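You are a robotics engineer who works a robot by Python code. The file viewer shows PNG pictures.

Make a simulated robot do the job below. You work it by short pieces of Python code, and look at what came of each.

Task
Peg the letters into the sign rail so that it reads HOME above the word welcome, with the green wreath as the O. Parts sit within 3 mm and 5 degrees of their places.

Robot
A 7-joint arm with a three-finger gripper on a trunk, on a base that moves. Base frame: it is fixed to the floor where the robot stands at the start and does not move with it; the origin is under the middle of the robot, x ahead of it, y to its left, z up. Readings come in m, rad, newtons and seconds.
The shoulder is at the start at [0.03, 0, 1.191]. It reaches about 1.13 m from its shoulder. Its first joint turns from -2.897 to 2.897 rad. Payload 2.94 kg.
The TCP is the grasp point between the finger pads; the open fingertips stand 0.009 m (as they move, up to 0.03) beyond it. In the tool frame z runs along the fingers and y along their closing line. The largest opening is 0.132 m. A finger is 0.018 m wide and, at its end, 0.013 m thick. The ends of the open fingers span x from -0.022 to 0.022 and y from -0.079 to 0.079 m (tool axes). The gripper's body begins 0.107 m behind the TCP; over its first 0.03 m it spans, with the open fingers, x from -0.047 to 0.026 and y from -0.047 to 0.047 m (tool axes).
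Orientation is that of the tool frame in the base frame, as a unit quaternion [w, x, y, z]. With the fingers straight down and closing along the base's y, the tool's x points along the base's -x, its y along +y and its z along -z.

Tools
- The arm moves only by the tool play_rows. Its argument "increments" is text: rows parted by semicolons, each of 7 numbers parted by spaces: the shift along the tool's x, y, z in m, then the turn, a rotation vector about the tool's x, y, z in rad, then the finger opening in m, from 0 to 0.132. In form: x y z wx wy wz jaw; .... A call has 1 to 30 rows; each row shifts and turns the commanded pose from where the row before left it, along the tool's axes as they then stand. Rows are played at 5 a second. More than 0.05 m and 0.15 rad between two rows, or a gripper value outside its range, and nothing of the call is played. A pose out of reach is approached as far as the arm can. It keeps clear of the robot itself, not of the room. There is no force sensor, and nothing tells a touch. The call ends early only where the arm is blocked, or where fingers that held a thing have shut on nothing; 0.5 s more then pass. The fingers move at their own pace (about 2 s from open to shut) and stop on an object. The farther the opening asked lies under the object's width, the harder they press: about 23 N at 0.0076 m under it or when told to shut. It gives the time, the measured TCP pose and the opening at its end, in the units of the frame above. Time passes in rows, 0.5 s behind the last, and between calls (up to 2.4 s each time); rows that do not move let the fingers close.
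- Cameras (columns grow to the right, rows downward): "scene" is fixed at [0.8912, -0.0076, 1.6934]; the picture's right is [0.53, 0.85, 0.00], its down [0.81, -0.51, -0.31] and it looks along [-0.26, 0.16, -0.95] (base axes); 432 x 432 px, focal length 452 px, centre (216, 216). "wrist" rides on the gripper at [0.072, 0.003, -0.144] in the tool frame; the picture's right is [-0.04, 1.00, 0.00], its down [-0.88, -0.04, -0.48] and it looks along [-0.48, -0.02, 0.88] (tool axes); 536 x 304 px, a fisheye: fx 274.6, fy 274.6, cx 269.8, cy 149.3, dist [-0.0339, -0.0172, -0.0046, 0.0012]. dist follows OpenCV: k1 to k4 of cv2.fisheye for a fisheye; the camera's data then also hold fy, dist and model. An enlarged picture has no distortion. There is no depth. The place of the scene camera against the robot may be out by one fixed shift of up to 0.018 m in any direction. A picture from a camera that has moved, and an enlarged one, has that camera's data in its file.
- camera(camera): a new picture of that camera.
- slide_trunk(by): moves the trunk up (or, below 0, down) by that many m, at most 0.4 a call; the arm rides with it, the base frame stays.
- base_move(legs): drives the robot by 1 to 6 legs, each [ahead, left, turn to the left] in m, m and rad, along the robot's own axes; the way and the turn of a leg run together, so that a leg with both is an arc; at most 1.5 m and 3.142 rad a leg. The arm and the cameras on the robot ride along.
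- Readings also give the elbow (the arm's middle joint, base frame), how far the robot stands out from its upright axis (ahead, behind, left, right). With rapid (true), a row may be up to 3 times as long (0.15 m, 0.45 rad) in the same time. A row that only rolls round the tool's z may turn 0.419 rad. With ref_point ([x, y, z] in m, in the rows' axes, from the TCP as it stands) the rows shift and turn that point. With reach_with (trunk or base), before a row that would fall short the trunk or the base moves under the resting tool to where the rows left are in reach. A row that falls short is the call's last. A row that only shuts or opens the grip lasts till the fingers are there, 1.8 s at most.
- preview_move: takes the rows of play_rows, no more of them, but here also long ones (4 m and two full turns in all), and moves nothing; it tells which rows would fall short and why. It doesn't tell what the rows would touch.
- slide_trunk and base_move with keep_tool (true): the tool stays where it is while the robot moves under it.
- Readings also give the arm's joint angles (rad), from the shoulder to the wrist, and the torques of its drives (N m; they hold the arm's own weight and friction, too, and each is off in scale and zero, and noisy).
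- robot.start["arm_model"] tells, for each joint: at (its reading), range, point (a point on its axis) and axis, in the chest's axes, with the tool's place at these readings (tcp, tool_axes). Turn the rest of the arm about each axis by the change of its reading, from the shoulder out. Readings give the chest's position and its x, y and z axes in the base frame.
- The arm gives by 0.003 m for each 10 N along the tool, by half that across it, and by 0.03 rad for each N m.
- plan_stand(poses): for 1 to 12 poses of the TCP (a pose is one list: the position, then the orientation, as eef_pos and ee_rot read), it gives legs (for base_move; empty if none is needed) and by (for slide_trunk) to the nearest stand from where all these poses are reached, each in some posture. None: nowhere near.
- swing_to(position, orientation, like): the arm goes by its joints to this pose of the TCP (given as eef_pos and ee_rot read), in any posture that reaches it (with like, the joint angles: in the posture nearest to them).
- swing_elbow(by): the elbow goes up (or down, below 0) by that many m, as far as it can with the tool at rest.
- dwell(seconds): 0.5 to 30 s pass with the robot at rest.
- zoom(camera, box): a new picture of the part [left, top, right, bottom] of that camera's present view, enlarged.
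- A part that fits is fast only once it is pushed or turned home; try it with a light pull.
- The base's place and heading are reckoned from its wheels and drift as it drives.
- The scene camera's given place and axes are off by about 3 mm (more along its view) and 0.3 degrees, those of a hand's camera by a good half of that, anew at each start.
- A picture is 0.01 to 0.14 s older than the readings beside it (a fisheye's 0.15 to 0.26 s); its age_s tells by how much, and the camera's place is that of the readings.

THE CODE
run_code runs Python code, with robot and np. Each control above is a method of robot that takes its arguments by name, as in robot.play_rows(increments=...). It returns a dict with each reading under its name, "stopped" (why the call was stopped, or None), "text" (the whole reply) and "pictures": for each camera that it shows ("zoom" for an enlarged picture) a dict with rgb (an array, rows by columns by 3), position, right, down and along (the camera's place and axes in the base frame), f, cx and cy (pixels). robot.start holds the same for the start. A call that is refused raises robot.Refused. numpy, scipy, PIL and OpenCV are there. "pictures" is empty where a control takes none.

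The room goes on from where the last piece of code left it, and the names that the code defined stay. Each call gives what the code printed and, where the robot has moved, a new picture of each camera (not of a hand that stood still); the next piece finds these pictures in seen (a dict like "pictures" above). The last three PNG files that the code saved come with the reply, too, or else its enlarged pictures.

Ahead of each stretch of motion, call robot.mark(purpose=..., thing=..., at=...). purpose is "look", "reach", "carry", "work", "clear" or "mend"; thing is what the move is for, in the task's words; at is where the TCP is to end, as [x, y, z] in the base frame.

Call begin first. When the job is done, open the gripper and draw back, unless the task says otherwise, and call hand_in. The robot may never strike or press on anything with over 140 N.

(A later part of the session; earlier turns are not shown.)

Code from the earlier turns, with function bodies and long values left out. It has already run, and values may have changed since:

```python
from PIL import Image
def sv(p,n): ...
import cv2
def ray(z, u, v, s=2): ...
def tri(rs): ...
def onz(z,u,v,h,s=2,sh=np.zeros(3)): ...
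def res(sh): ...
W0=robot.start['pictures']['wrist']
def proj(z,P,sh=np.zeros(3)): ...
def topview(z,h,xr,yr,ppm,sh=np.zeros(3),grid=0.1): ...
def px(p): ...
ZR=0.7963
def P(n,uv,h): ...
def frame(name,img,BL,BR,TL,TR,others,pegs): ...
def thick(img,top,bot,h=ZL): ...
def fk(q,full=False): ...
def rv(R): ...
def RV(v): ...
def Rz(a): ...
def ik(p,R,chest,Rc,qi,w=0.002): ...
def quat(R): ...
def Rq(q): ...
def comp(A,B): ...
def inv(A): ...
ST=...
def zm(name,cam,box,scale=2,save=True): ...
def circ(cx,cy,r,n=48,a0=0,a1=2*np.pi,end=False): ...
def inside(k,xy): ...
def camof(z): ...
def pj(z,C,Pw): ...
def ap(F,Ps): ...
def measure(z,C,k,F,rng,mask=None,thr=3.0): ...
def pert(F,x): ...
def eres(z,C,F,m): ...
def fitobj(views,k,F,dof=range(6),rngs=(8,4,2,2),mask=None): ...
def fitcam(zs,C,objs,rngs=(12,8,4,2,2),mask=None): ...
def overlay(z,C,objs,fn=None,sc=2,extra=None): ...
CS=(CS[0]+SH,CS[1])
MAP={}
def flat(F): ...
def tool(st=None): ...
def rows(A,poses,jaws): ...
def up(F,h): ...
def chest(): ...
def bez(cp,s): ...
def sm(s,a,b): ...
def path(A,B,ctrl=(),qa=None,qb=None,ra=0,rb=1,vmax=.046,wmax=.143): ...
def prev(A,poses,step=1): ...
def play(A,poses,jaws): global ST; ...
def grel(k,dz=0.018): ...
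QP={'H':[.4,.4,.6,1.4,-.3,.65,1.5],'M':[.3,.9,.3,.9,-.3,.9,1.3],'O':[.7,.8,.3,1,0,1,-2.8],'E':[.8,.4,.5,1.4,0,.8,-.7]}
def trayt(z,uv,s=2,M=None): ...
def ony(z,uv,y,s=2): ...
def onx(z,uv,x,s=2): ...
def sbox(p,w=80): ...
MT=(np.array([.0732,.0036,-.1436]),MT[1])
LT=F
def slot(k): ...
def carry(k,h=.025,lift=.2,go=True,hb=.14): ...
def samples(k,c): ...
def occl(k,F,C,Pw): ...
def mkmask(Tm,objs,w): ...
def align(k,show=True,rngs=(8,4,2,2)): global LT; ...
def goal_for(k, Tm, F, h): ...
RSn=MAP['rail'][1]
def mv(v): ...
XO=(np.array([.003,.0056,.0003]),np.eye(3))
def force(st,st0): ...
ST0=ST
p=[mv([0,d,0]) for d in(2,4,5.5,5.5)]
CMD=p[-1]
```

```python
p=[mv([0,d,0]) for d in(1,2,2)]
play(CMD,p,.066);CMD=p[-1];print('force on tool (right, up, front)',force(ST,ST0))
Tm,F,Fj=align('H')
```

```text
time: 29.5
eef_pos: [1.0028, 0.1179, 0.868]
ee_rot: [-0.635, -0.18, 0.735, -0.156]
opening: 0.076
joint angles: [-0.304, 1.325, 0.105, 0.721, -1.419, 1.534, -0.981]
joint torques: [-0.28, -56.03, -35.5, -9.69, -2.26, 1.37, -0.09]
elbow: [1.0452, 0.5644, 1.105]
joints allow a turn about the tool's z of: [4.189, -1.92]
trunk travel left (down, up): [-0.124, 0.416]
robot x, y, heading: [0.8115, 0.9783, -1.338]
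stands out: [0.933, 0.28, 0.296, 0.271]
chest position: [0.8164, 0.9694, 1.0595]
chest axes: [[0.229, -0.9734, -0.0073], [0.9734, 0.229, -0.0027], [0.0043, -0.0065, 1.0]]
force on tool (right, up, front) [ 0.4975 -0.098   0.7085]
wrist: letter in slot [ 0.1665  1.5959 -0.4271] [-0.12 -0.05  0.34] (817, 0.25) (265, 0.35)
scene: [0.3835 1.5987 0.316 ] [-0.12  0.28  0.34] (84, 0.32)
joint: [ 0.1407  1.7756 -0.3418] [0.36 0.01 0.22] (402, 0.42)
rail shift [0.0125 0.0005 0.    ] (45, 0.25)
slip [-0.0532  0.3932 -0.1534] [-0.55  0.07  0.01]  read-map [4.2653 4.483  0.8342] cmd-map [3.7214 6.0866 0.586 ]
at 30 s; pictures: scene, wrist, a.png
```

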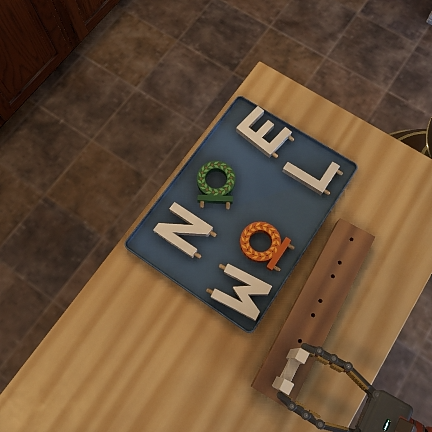

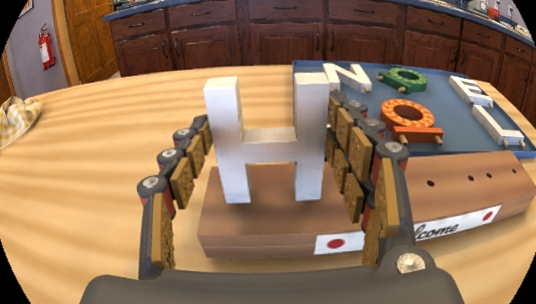

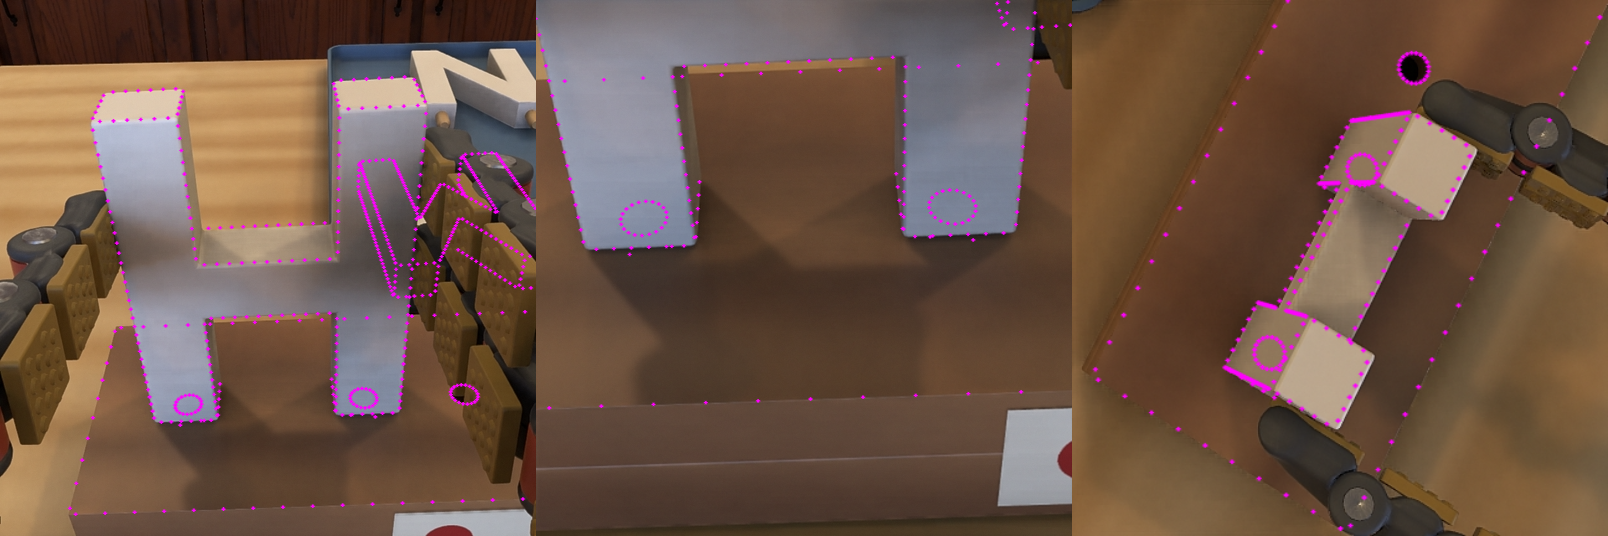

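```python
import inspect
def align(k,show=True,rngs=(8,4,2,2)):
    global LT,VW
    Tm=comp(inv(XO),tool());C=comp(Tm,MT);F=comp(Tm,LT)
    wc=dict(W0);wc.update(position=C[0],right=C[1][:,0],down=C[1][:,1],along=C[1][:,2])
    def wb(p,w):
        u=proj(wc,p)[0];u=[np.clip(u[0],w/2,536-w/2),np.clip(u[1],w/2,304-w/2)];return [round(u[0]-w/2),round(u[1]-w/2),round(u[0]-w/2)+w,round(u[1]-w/2)+w]
    zs=[zm('v1','wrist',wb(ap(F,np.array([0,.05,0])),190),save=False),zm('v2','wrist',wb(ap(F,np.array([0,-.012,0])),110),save=False),zm('v3','wrist',[340,40,536,270],save=False),zm('v4','wrist',[120,10,420,300],save=False),zm('v5','wrist',[0,40,196,270],save=False)]
    s=zm('vs','scene',sbox(ap(F,np.array([0,.04,0]))),save=False)
    for rg in rngs:
        objs=dict(MAP);objs[k]=F;mk=mkmask(comp(C,inv(MT)),objs,ST['opening'])
        Lc=comp(inv(C),F)
        C,q1,_=fitcam(zs,C,{n:objs[n] for n in objs if n!=k},(rg,),mk);F=comp(C,Lc)
        objs[k]=F;mk=mkmask(comp(C,inv(MT)),objs,ST['opening'])
        mk2=lambda z,C_,Pw:mk(z,C_,Pw)&(Pw[:,2]>ZR-.001)
        F,q2=fitobj([(z,C) for z in zs[:2]],k,F,rngs=(rg,),mask=mk2)
    e=comp(inv(slot(k)),F);print('wrist: letter in slot',e[0]*1000,np.degrees(rv(e[1])).round(2),q1,q2)
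    Fs,q3=fitobj([(s,CS)],k,F,(0,2,3,4,5),(4,2),mk2);e=comp(inv(slot(k)),Fs);print('scene:',e[0]*1000,np.degrees(rv(e[1])).round(2),q3)
    Fj,q3=fitobj([(s,CS)]+[(z,C) for z in zs[:2]],k,F,rngs=(3,2),mask=mk2);e=comp(inv(slot(k)),Fj);print('joint:',e[0]*1000,np.degrees(rv(e[1])).round(2),q3)
    Fr,q4=fitobj([(s,CS)],'rail',MAP['rail'],(0,2),(4,2),mk);print('rail shift',(Fr[0]-MAP['rail'][0])*1000,q4)
    Tm=comp(C,inv(MT));Ln=comp(inv(Tm),F);d=comp(inv(LT),Ln);print('slip',d[0]*1000,np.degrees(rv(d[1])).round(2),' read-map',(tool()[0]-Tm[0])*1000,'cmd-map',(CMD[0]-Tm[0])*1000);LT=Ln
    objs[k]=F;VW=(zs,C,s,objs,mk2)
    if show: Image.fromarray(np.hstack([overlay(zs[0],C,objs,sc=1),zs[1]['rgb'],cv2.resize(overlay(s,CS,objs,sc=1),(536,536))])).save('a.png')
    return Tm,F,Fj
robot.mark(purpose='work',thing='letter H',at=mv([0,-1,0])[0].tolist())
p=[mv([0,d,0]) for d in(4,9,13,13,10,6,2,-2,-5,-8,-11,-13,-13,-13)]
play(CMD,p,.066);CMD=p[-1];print('force on tool (right, up, front)',force(ST,ST0))
Tm,F,Fj=align('H')
```

```text
time: 32.6
eef_pos: [1.0021, 0.1201, 0.865]
ee_rot: [-0.641, -0.176, 0.73, -0.158]
opening: 0.076
joint angles: [-0.304, 1.365, 0.091, 0.681, -1.429, 1.548, -0.993]
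joint torques: [-2.08, -37.14, -20.8, -4.59, 1.47, -1.92, 0.12]
elbow: [1.0466, 0.5624, 1.0918]
joints allow a turn about the tool's z of: [4.189, -1.92]
trunk travel left (down, up): [-0.124, 0.416]
robot x, y, heading: [0.8115, 0.9783, -1.338]
stands out: [0.933, 0.28, 0.296, 0.271]
chest position: [0.8165, 0.9731, 1.0608]
chest axes: [[0.2289, -0.9734, -0.0039], [0.9734, 0.2289, -0.0025], [0.0033, -0.0032, 1.0]]
force on tool (right, up, front) [ 2.7559 18.5289 -0.2921]
wrist: letter in slot [-0.0801  0.5555 -0.2933] [-0.26 -0.1   0.01] (1443, 0.25) (264, 0.35)
scene: [-0.3377  0.5543 -0.4094] [ 0.35 -0.18 -0.27] (146, 0.26)
joint: [-0.1218  0.7052 -0.262 ] [ 0.21 -0.07 -0.09] (406, 0.39)
rail shift [-0.0285 -0.0163  0.    ] (50, 0.26)
slip [-0.1666  0.3329  1.1115] [-1.03  0.19 -0.17]  read-map [ 3.4932  6.6333 -0.413 ] cmd-map [  3.6494   6.037  -10.6612]
at 33 s; pictures: scene, wrist, a.png
```

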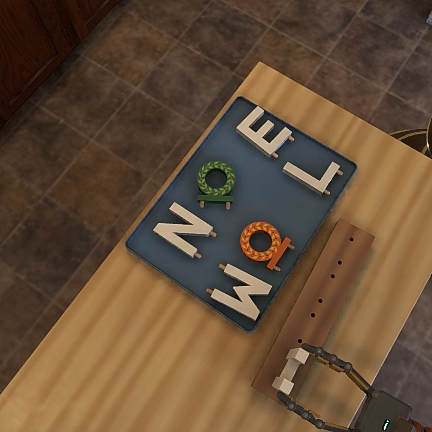

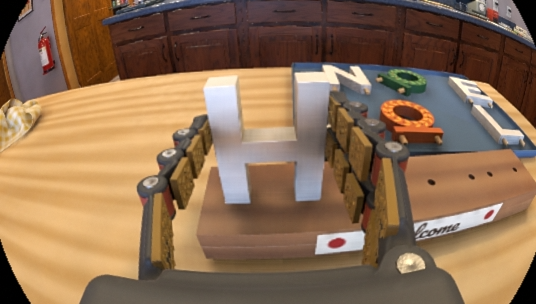

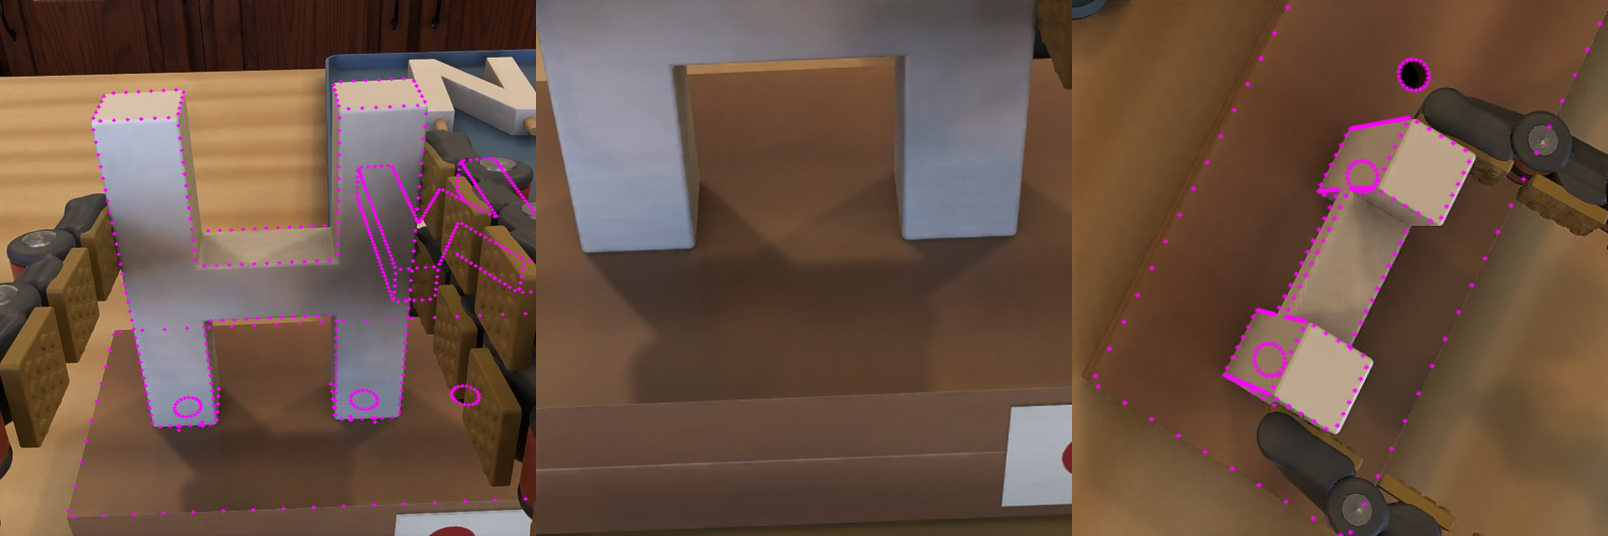

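```python
zm('t1','wrist',[215,180,261,226]);zm('t2','scene',[262,340,322,400])
zs,C,s,objs,mk2=VW
for z,C_ in((zs[0],C),(zs[1],C),(s,CS)):
    m=measure(z,C_,'H',slot('H'),4,mk2);r=eres(z,C_,slot('H'),m);dist=np.linalg.norm(ap(slot('H'),m[0])-C_[0],axis=1)
    print('view')
    for nm,sel,ax in(('bottom front',(np.abs(m[0][:,1])<1e-5)&(m[0][:,2]>.008),1),('bottom back',(np.abs(m[0][:,1])<1e-5)&(m[0][:,2]<-.008),2),('top front',(m[0][:,1]>.0989)&(m[0][:,2]>.008),2),('top back',(m[0][:,1]>.0989)&(m[0][:,2]<-.008),2)):
        if sel.any():
            x=np.zeros(6);x[ax]=1e-3;g=eres(z,C_,pert(slot('H'),x),m)-r;print(' ',nm,'axis',ax,np.median(-r[sel]/g[sel]).round(2),'mm')
```

```text
view
  bottom front axis 1 0.89 mm
  top front axis 2 0.12 mm
  top back axis 2 -1.73 mm
view
  bottom front axis 1 0.91 mm
view
  bottom back axis 2 -0.25 mm
  top front axis 2 0.38 mm
  top back axis 2 0.13 mm
at 33 s; pictures: t1.png, t2.png
```

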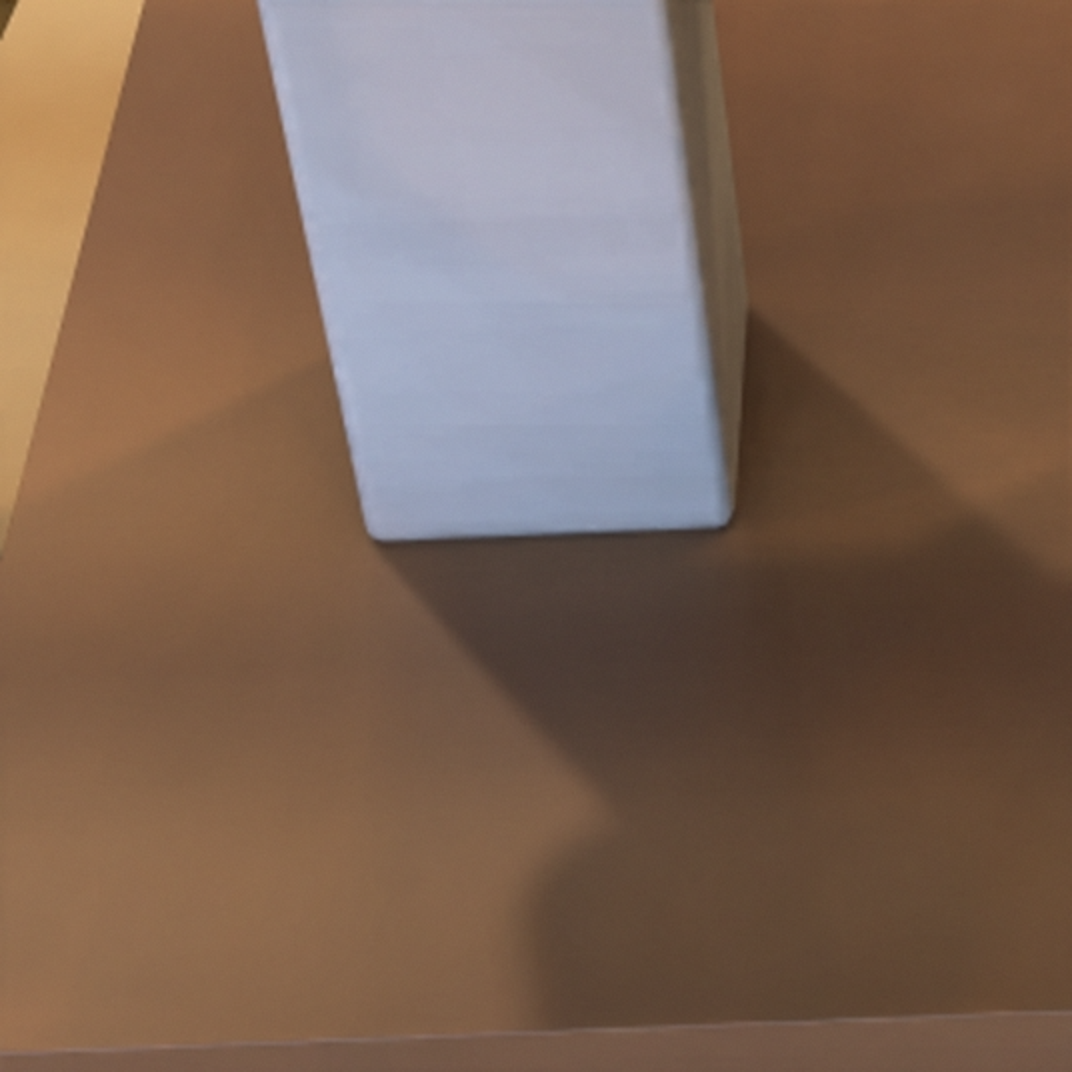

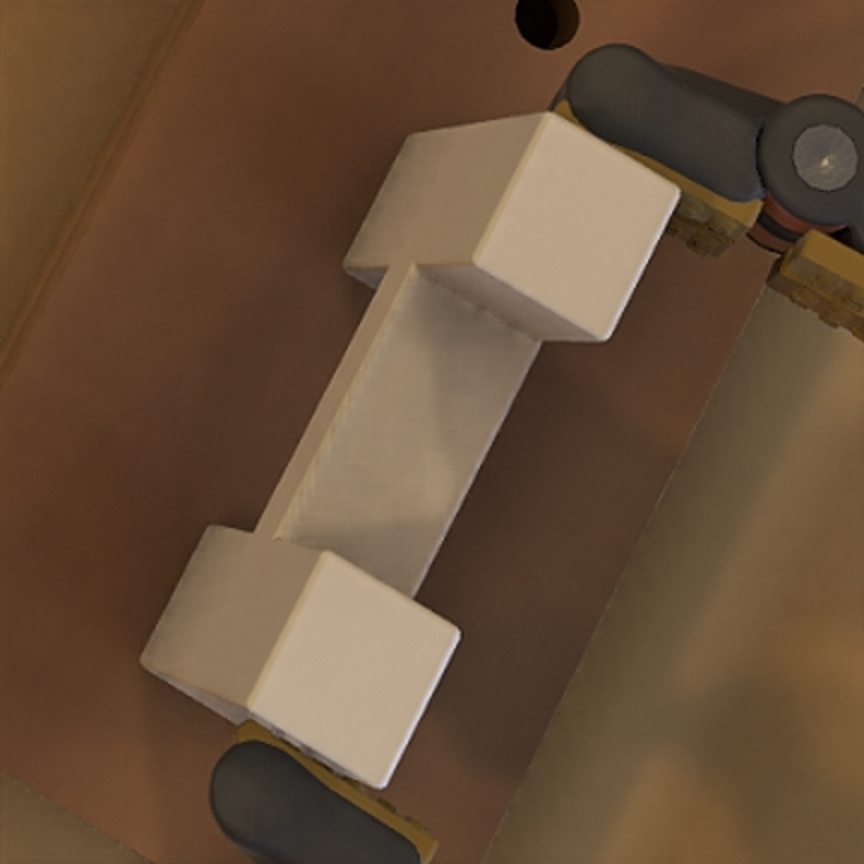

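```python
p=[mv([0,d,0]) for d in(4,8,11,13,13)]
play(CMD,p,.066);CMD=p[-1];print('force on tool (right, up, front)',force(ST,ST0))
Tm,F,Fj=align('H')
```

```text
time: 34.2
eef_pos: [1.0017, 0.1185, 0.8687]
ee_rot: [-0.637, -0.178, 0.734, -0.155]
opening: 0.076
joint angles: [-0.304, 1.328, 0.105, 0.716, -1.422, 1.539, -0.983]
joint torques: [-2.2, -55.94, -35.73, -9.95, -2.13, 1.21, -0.05]
elbow: [1.0452, 0.5647, 1.1072]
joints allow a turn about the tool's z of: [4.189, -1.92]
trunk travel left (down, up): [-0.124, 0.416]
robot x, y, heading: [0.8115, 0.9783, -1.338]
stands out: [0.933, 0.28, 0.296, 0.271]
chest position: [0.817, 0.9679, 1.0602]
chest axes: [[0.229, -0.9734, -0.0073], [0.9734, 0.229, -0.0024], [0.004, -0.0066, 1.0]]
force on tool (right, up, front) [ 0.7918  0.103  -1.6225]
wrist: letter in slot [ 0.0744  3.2412 -0.0329] [-0.92  0.08  0.16] (1395, 0.24) (267, 0.37)
scene: [-0.1568  3.2421  0.0518] [-0.28  0.   -0.11] (122, 0.31)
joint: [0.0717 3.4815 0.0684] [-0.39  0.08  0.08] (379, 0.39)
rail shift [0.0574 0.0015 0.    ] (50, 0.39)
slip [-0.0815 -0.0129 -0.0635] [-0.01  0.02 -0.03]  read-map [3.5368 5.1667 0.3089] cmd-map [ 4.0929  6.1703 -0.6393]
at 34 s; pictures: scene, wrist, a.png
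```

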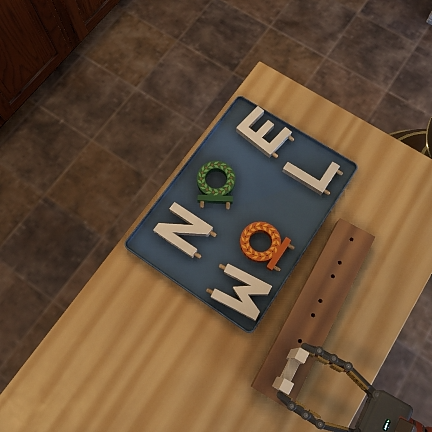

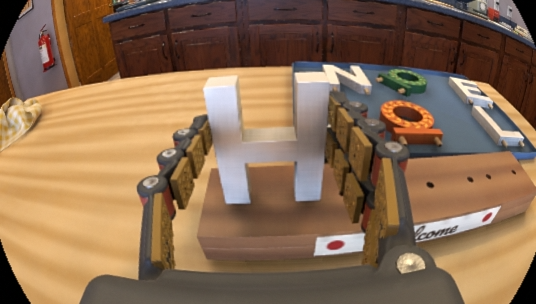

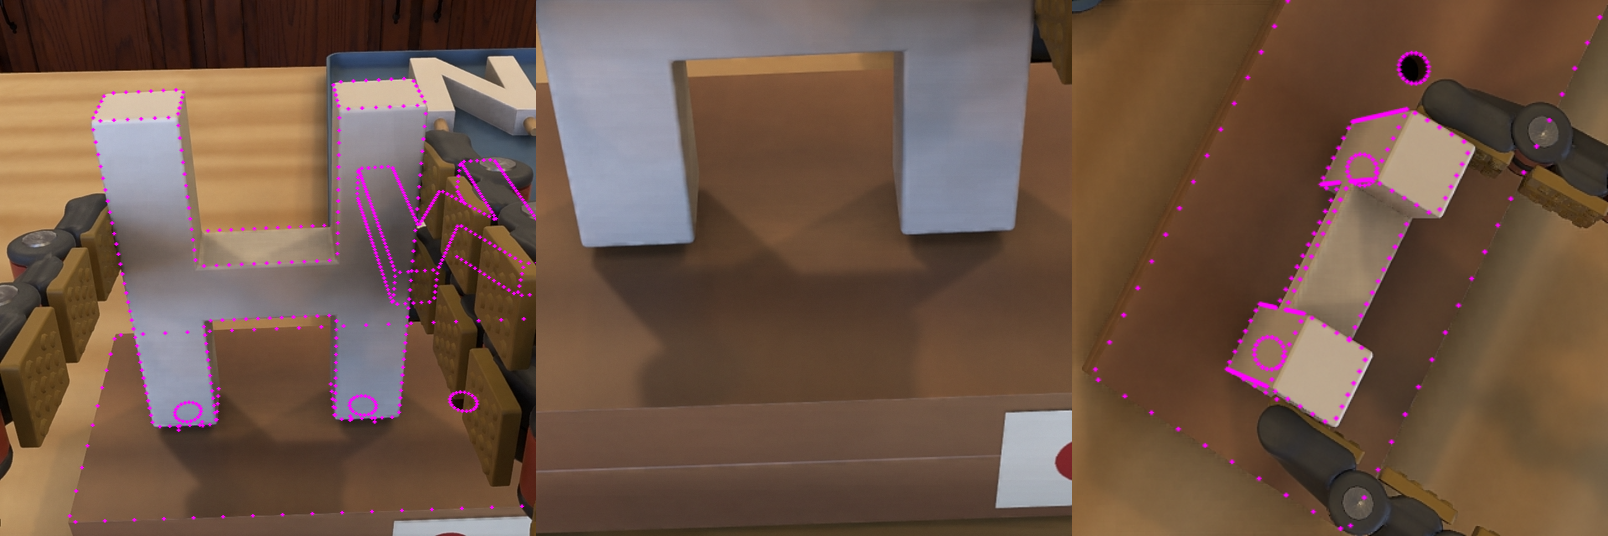

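```python
C0=CMD
p=[mv([0,d,0]) for d in(-3,-7,-11,-15,-18,-21,-21,-21)]
play(CMD,p,.066);CMD=p[-1];print('force on tool (right, up, front)',force(ST,ST0))
Tm,F,Fj=align('H')
zm('t1','wrist',[215,180,261,226],1);
```

```text
time: 35.9
eef_pos: [1.0038, 0.1193, 0.8578]
ee_rot: [-0.644, -0.175, 0.728, -0.157]
opening: 0.076
joint angles: [-0.305, 1.388, 0.087, 0.663, -1.435, 1.553, -0.993]
joint torques: [-1.84, -36.69, -20.23, -4.64, 1.77, -2.59, 0.16]
elbow: [1.0441, 0.5607, 1.0826]
joints allow a turn about the tool's z of: [4.189, -1.92]
trunk travel left (down, up): [-0.124, 0.416]
robot x, y, heading: [0.8115, 0.9784, -1.338]
stands out: [0.933, 0.28, 0.297, 0.271]
chest position: [0.8155, 0.9727, 1.0601]
chest axes: [[0.229, -0.9734, -0.0035], [0.9734, 0.229, -0.0024], [0.0032, -0.0029, 1.0]]
force on tool (right, up, front) [ 4.2383 20.3824  0.32  ]
wrist: letter in slot [ 0.0502 -4.7032  0.6761] [-0.21  0.19 -0.06] (1423, 0.26) (147, 0.3)
scene: [-0.3961 -4.7003  0.3728] [ 0.52  0.35 -0.43] (130, 0.22)
joint: [ 0.0105 -4.4797  0.6895] [ 0.29  0.35 -0.17] (272, 0.4)
rail shift [0.1082 0.0086 0.    ] (44, 0.28)
slip [-0.054   1.2403  0.372 ] [-0.42  0.21 -0.04]  read-map [ 4.2388  4.9964 -0.9148] cmd-map [  2.6949   5.2001 -11.963 ]
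at 36 s; pictures: scene, wrist, a.png, t1.png
```

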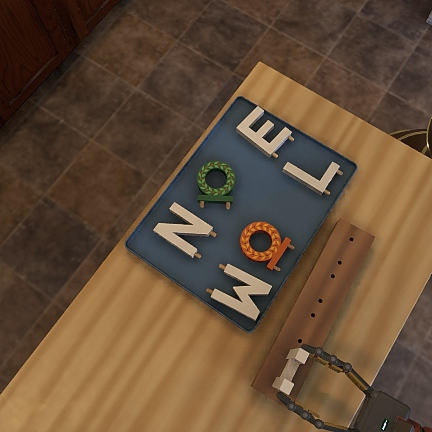

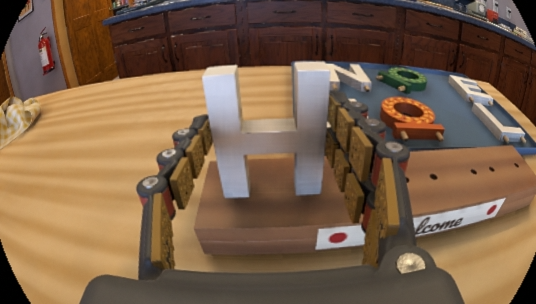

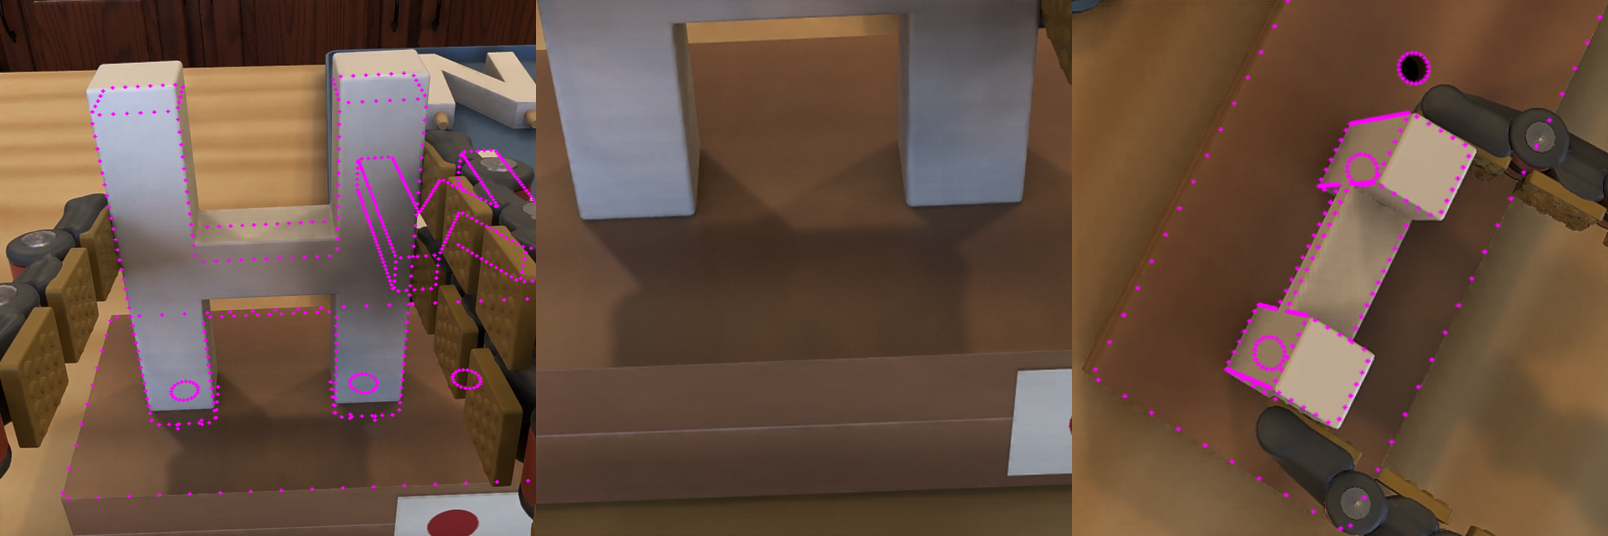

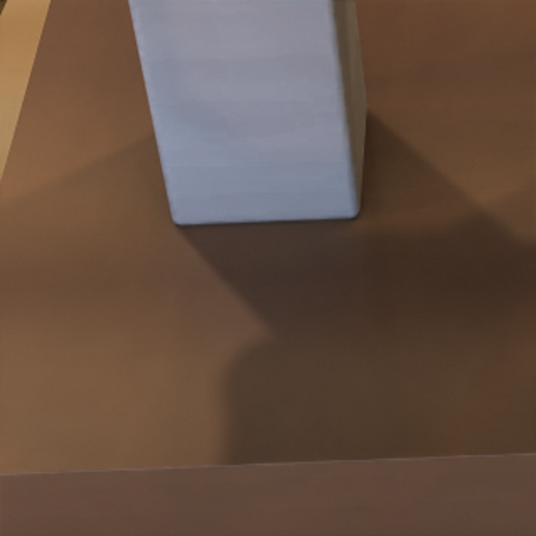

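```python
def box(x,y,z,st=.01):
    g=[np.linspace(a,b,max(2,int((b-a)/st)+1)) for a,b in(x,y,z)];return np.stack(np.meshgrid(*g),-1).reshape(-1,3)
def hand(w): return np.vstack([box((-.023,.023),(w/2,w/2+.014),(0,.03),.006),box((-.01,.01),(-w/2-.014,-w/2),(0,.03),.006),box((-.024,.024),(w/2,w/2+.024),(-.107,0)),box((-.011,.011),(-w/2-.024,-w/2),(-.107,0)),box((-.05,.03),(-.048,.048),(-.14,-.107),.015),box((-.055,.055),(-.055,.055),(-.32,-.14),.02),box((.05,.095),(-.025,.03),(-.18,-.128),.012)])
def clear(Pw,ks):
    d=[9]
    for k in ks:
        q=ap(inv(slot(k)),Pw)-[0,.0495,0];d.append(np.linalg.norm(np.maximum(np.abs(q)-[.042 if k=='O' else .0376,.0495,.009],0),axis=1).min())
    return min(d)
def report(A,p,j,ks,held=None):
    out=[];lo=[]
    for T0_,T1,w in zip([A]+p,p,j):
        Tm_=((T0_[0]+T1[0])/2,T0_[1]@RV(rv(T0_[1].T@T1[1])/2));pts=hand(w)
        if held is not None: pts=np.vstack([pts,ap(held,box((-.04,.04),(-.0145,.099),(-.009,.009)))])
        Pw=np.vstack([ap(Tm_,pts),ap(T1,pts)]);out.append(clear(Pw,ks));lo.append(Pw[:,2].min())
    print('clear mm',(np.array(out)*1000).round().astype(int));print('lowest',np.round(lo,3))
XP=(np.array([.003,.0075,-.0015]),np.eye(3))
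U0=mv([0,11,0]);k='M';g=grel(k,.0225);G=comp(comp(XP,MAP[k]),g);B=(G[0]-G[1][:,2]*.03,G[1])
qb,_=ik(*B,*chest(),np.array(QP[k],float))
p1=path(U0,B,[U0[0]+RSn@[0,.16,.06],B[0]+[0,0,.24]],np.array(ST['joint angles']),qb,.12,.9)
j1=[.092]*4+[.083]*(len(p1)-4)
report(U0,p1,j1,'H');print(len(p1),prev(CMD,p1))
```

```text
clear mm [ 5  3 19 30 33 36 37 38 36 34 33 32 32 33 34 36 37 38 36 34 34 36 40 49 58 66 64 52]
lowest [0.832 0.858 0.893 0.912 0.918 0.92  0.922 0.922 0.923 0.923 0.924 0.925 0.926 0.928 0.929 0.93  0.93  0.928 0.926 0.924 0.92  0.916 0.909 0.899 0.878 0.835
 0.805 0.79 ]
28 every row is in reach
at 36 s; pictures: scene, wrist
```

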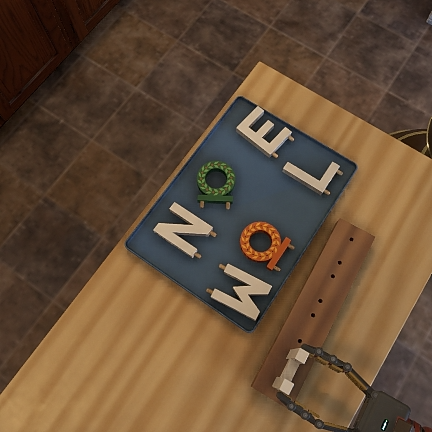

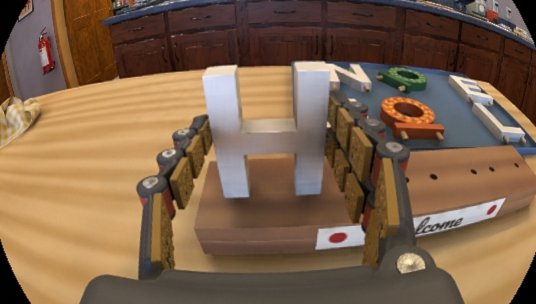

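```python
XO=(np.array([.0035,.006,0.]),np.eye(3))
_clear=clear
def clear(Pw,ks): return _clear(Pw-XO[0],ks)
B=(G[0]-G[1][:,2]*.034,G[1])
p1=path(U0,B,[U0[0]+RSn@[0,.16,.06],B[0]+[0,0,.22]],np.array(ST['joint angles']),qb,.12,.9);j1=[.092]*4+[.083]*(len(p1)-4)
robot.mark(purpose='clear',thing='letter H',at=U0[0].tolist())
play(CMD,[mv([0,6,0]),U0,U0],[.066,.066,.092]);CMD=U0
assert ST['opening']>.088
robot.mark(purpose='reach',thing='letter M',at=G[0].tolist())
play(CMD,p1,j1);CMD=B;MAP['H']=slot('H')
def hover(k):
    Tm=comp(inv(XP),tool());C=comp(Tm,MT)
    zs=[zm('p1','wrist',[160,40,380,260],save=False),zm('p2','wrist',[20,20,260,260],save=False),zm('p3','wrist',[290,20,530,260],save=False)]
    mk=mkmask(Tm,{},ST['opening'])
    F,q=fitobj([(z,C) for z in zs],k,MAP[k],(0,1,2,5),(14,8,4),mk);F,q=fitobj([(z,C) for z in zs],k,F,rngs=(3,2),mask=mk)
    Lt=comp(inv(Tm),F);T=inv(Lt);print(q,'moved',(F[0]-MAP[k][0])*1000,'tool in letter',T[0]*1000,np.degrees(rv(grel(k)[1].T@T[1])).round(2))
    overlay(zs[0],C,{k:F},'a.png');return Lt
Lt=hover('M')
```

```text
time: 37.4
eef_pos: [1.0038, 0.1193, 0.8582]
ee_rot: [-0.636, -0.178, 0.734, -0.157]
opening: 0.092
joint angles: [-0.305, 1.346, 0.103, 0.702, -1.421, 1.536, -0.977]
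joint torques: [-0.52, -55.61, -35.32, -9.4, -1.9, 1.29, -0.21]
elbow: [1.0463, 0.565, 1.0976]
joints allow a turn about the tool's z of: [4.189, -1.92]
trunk travel left (down, up): [-0.124, 0.416]
robot x, y, heading: [0.8116, 0.9783, -1.338]
stands out: [0.94, 0.28, 0.296, 0.271]
chest position: [0.8173, 0.969, 1.0599]
chest axes: [[0.2291, -0.9734, -0.0072], [0.9734, 0.2291, -0.0026], [0.0042, -0.0064, 1.0]]
time: 44.1
eef_pos: [0.8348, 0.1336, 0.8296]
ee_rot: [0.02, 0.963, 0.26, -0.074]
opening: 0.0835
joint angles: [0.169, 0.892, 0.305, 0.829, -0.159, 1.044, 1.18]
joint torques: [-0.69, -51.05, -36.72, -10.72, -0.46, -0.01, -0.01]
elbow: [0.8468, 0.5511, 1.2443]
joints allow a turn about the tool's z of: [1.745, -4.189]
trunk travel left (down, up): [-0.124, 0.416]
robot x, y, heading: [0.8115, 0.9783, -1.338]
stands out: [0.888, 0.28, 0.292, 0.271]
chest position: [0.8141, 0.9695, 1.0609]
chest axes: [[0.229, -0.9734, -0.0069], [0.9734, 0.229, 0.0002], [0.0014, -0.0068, 1.0]]
(587, 0.14) moved [ 2.6534 -1.5475  1.2896] tool in letter [-1.2943 73.3106 56.9378] [-0.13 -0.09  0.17]
at 44 s; pictures: scene, wrist, a.png
```

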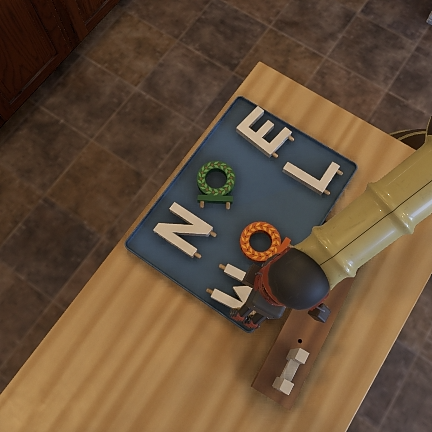

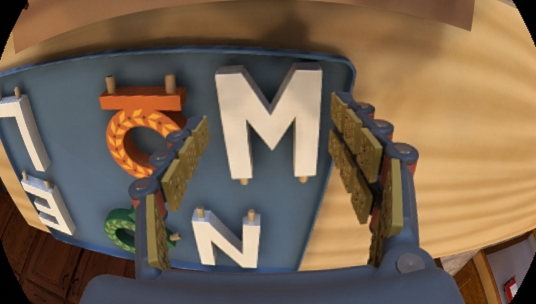

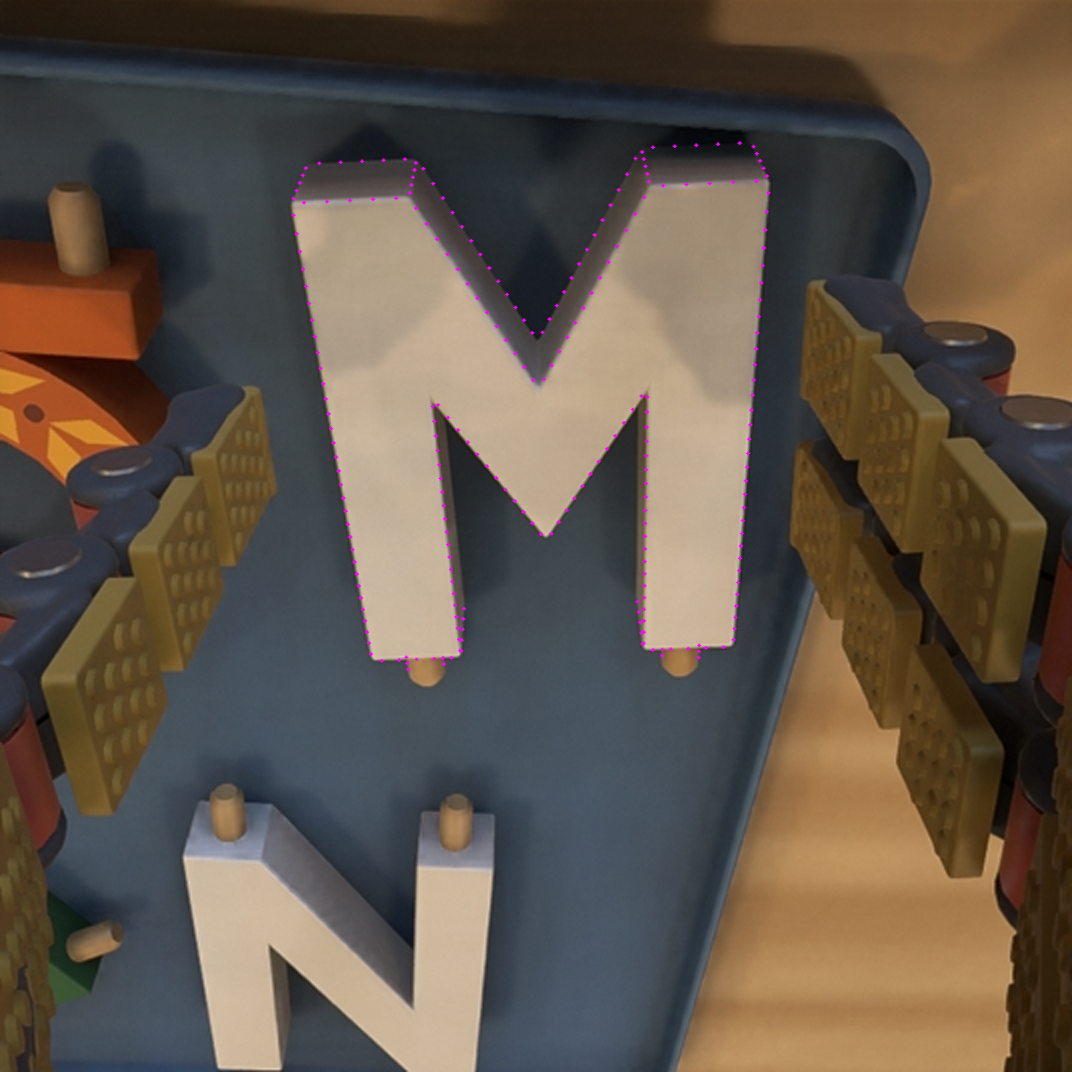

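```python
def grip(k,Lt,g,jo,jc):
    global CMD,LT
    B=comp(CMD,comp(Lt,g));p=path(CMD,B,[B[0]+[0,0,.03]],vmax=.02)
    play(CMD,p+[B],[jo]*len(p)+[jc]);CMD=B
    z=zm('g1','wrist',[130,20,410,300],save=False);mk=mkmask((np.zeros(3),np.eye(3)),{},ST['opening']+.004)
    LT,q=fitobj([(z,MT)],k,inv(g),rngs=(10,5,3,2),mask=mk);T=inv(LT);print(q,'tool in letter',T[0]*1000,g[0]*1000,np.degrees(rv(g[1].T@T[1])).round(2))
    overlay(z,MT,{k:LT},'a.png')
grip('M',Lt,grel('M',.023),.083,.066)
B,p=carry('M',lift=.22,hb=.16);report(CMD,p,[.076]*len(p),'H',LT);print(prev(CMD,p))
```

```text
time: 46.2
eef_pos: [0.8321, 0.132, 0.7954]
ee_rot: [0.02, 0.961, 0.265, -0.073]
opening: 0.076
joint angles: [0.173, 0.948, 0.284, 0.836, -0.159, 1.004, 1.175]
joint torques: [-0.46, -52.49, -35.94, -10.13, -0.43, -0.13, -0.05]
elbow: [0.8448, 0.5416, 1.2255]
joints allow a turn about the tool's z of: [1.745, -4.189]
trunk travel left (down, up): [-0.124, 0.416]
robot x, y, heading: [0.8115, 0.9783, -1.338]
stands out: [0.886, 0.28, 0.292, 0.271]
chest position: [0.8141, 0.9695, 1.0609]
chest axes: [[0.229, -0.9734, -0.0069], [0.9734, 0.229, 0.0002], [0.0014, -0.0068, 1.0]]
(241, 0.18) tool in letter [-0.1587 70.6402 23.4655] [ 0.     69.4371 22.7417] [-0.08  0.07 -0.34]
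clear mm [34 55 64 55 49 48 51 56 57 56 59 61 52 49 49 55 61 61 57 55 56 63 73 79 76 77]
lowest [0.769 0.796 0.832 0.859 0.873 0.883 0.891 0.898 0.902 0.903 0.901 0.899 0.897 0.894 0.89  0.887 0.883 0.88  0.877 0.874 0.87  0.866 0.86  0.847 0.822 0.807]
every row is in reach
at 46 s; pictures: scene, wrist, a.png
```

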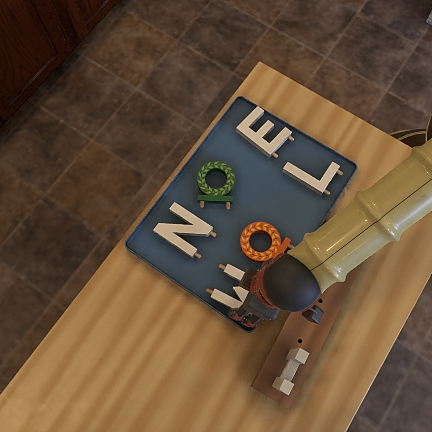

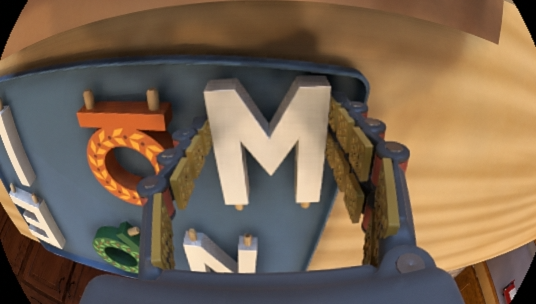

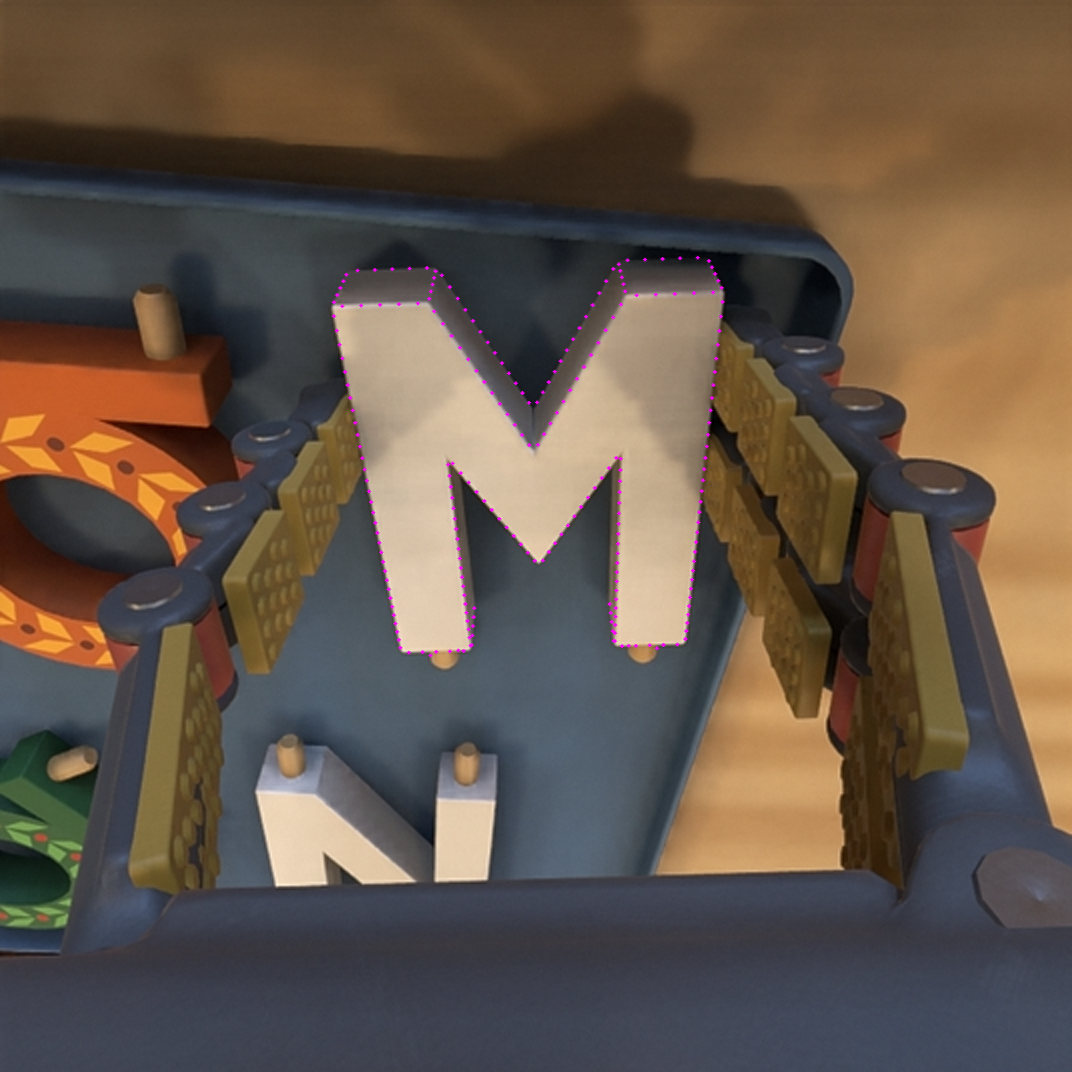

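```python
B,p=carry('M',h=.021,lift=.22,hb=.15)
robot.mark(purpose='carry',thing='letter M',at=(B[0]-[0,0,.021]).tolist())
play(CMD,p,.066);CMD=B;ST0=ST
Tm,F,Fj=align('M',rngs=(12,6,3,2))
```

```text
time: 52.6
eef_pos: [0.9196, 0.2742, 0.8889]
ee_rot: [-0.635, -0.182, 0.735, -0.153]
opening: 0.076
joint angles: [-0.316, 0.787, 0.415, 1.372, -1.433, 1.48, -0.567]
joint torques: [-0.6, -44.99, -30.1, -6.54, -1.53, 2.05, -0.14]
elbow: [1.0184, 0.618, 1.2601]
joints allow a turn about the tool's z of: [3.665, -2.443]
trunk travel left (down, up): [-0.124, 0.416]
robot x, y, heading: [0.8115, 0.9783, -1.338]
stands out: [0.763, 0.28, 0.296, 0.271]
chest position: [0.8171, 0.9702, 1.0606]
chest axes: [[0.229, -0.9734, -0.0059], [0.9734, 0.229, -0.0023], [0.0036, -0.0053, 1.0]]
wrist: letter in slot [-0.4991 21.9162  1.0149] [ 0.52 -0.1  -0.  ] (1989, 0.24) (301, 0.23)
scene: [-0.5661 21.9267 -0.1661] [ 0.32 -0.09 -0.16] (221, 0.22)
joint: [-0.4979 21.6978  0.9527] [-0.   -0.27  0.03] (414, 0.43)
rail shift [ 0.0224 -0.0162  0.    ] (64, 0.17)
slip [-0.1079  0.0699 -0.249 ] [ 0.34  0.04 -0.04]  read-map [2.0178 5.4998 0.1871] cmd-map [ 1.9609  5.7457 -0.7727]
at 53 s; pictures: scene, wrist, a.png
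```

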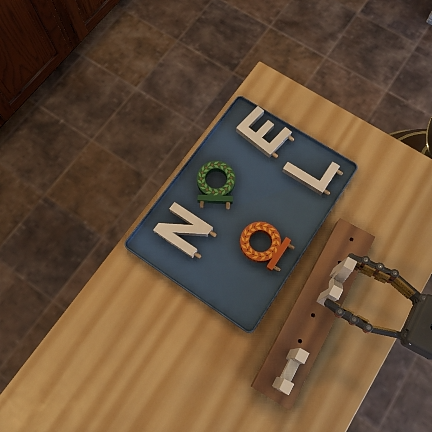

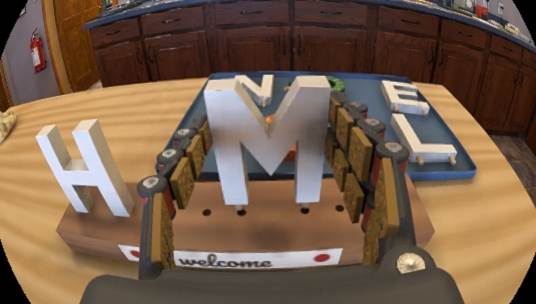

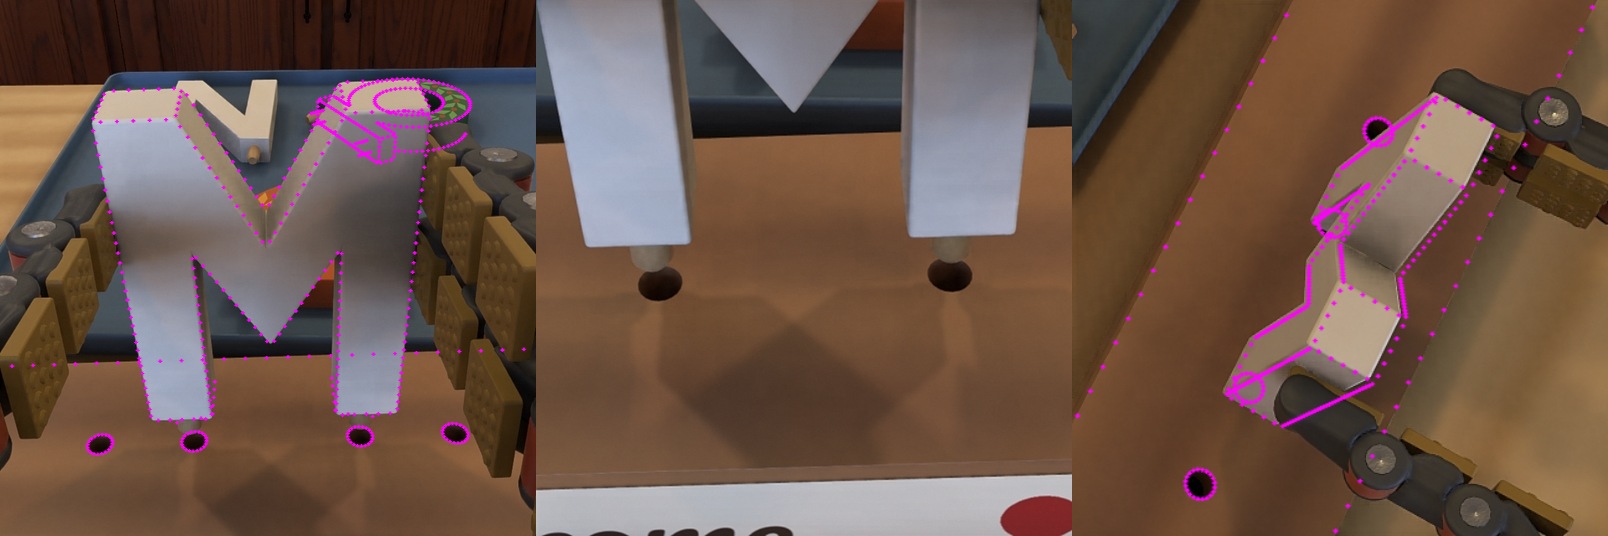

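```python
zs,C,s,objs,mk2=VW
s2=zm('t2','scene',sbox(ap(F,np.array([0,.05,0])),72))
overlay(s2,CS,objs,'b.png')
Image.fromarray(cv2.resize(zs[1]['rgb'],None,fx=2,fy=2,interpolation=cv2.INTER_CUBIC)).save('c.png')
```

```text
at 53 s; pictures: t2.png, b.png, c.png
```

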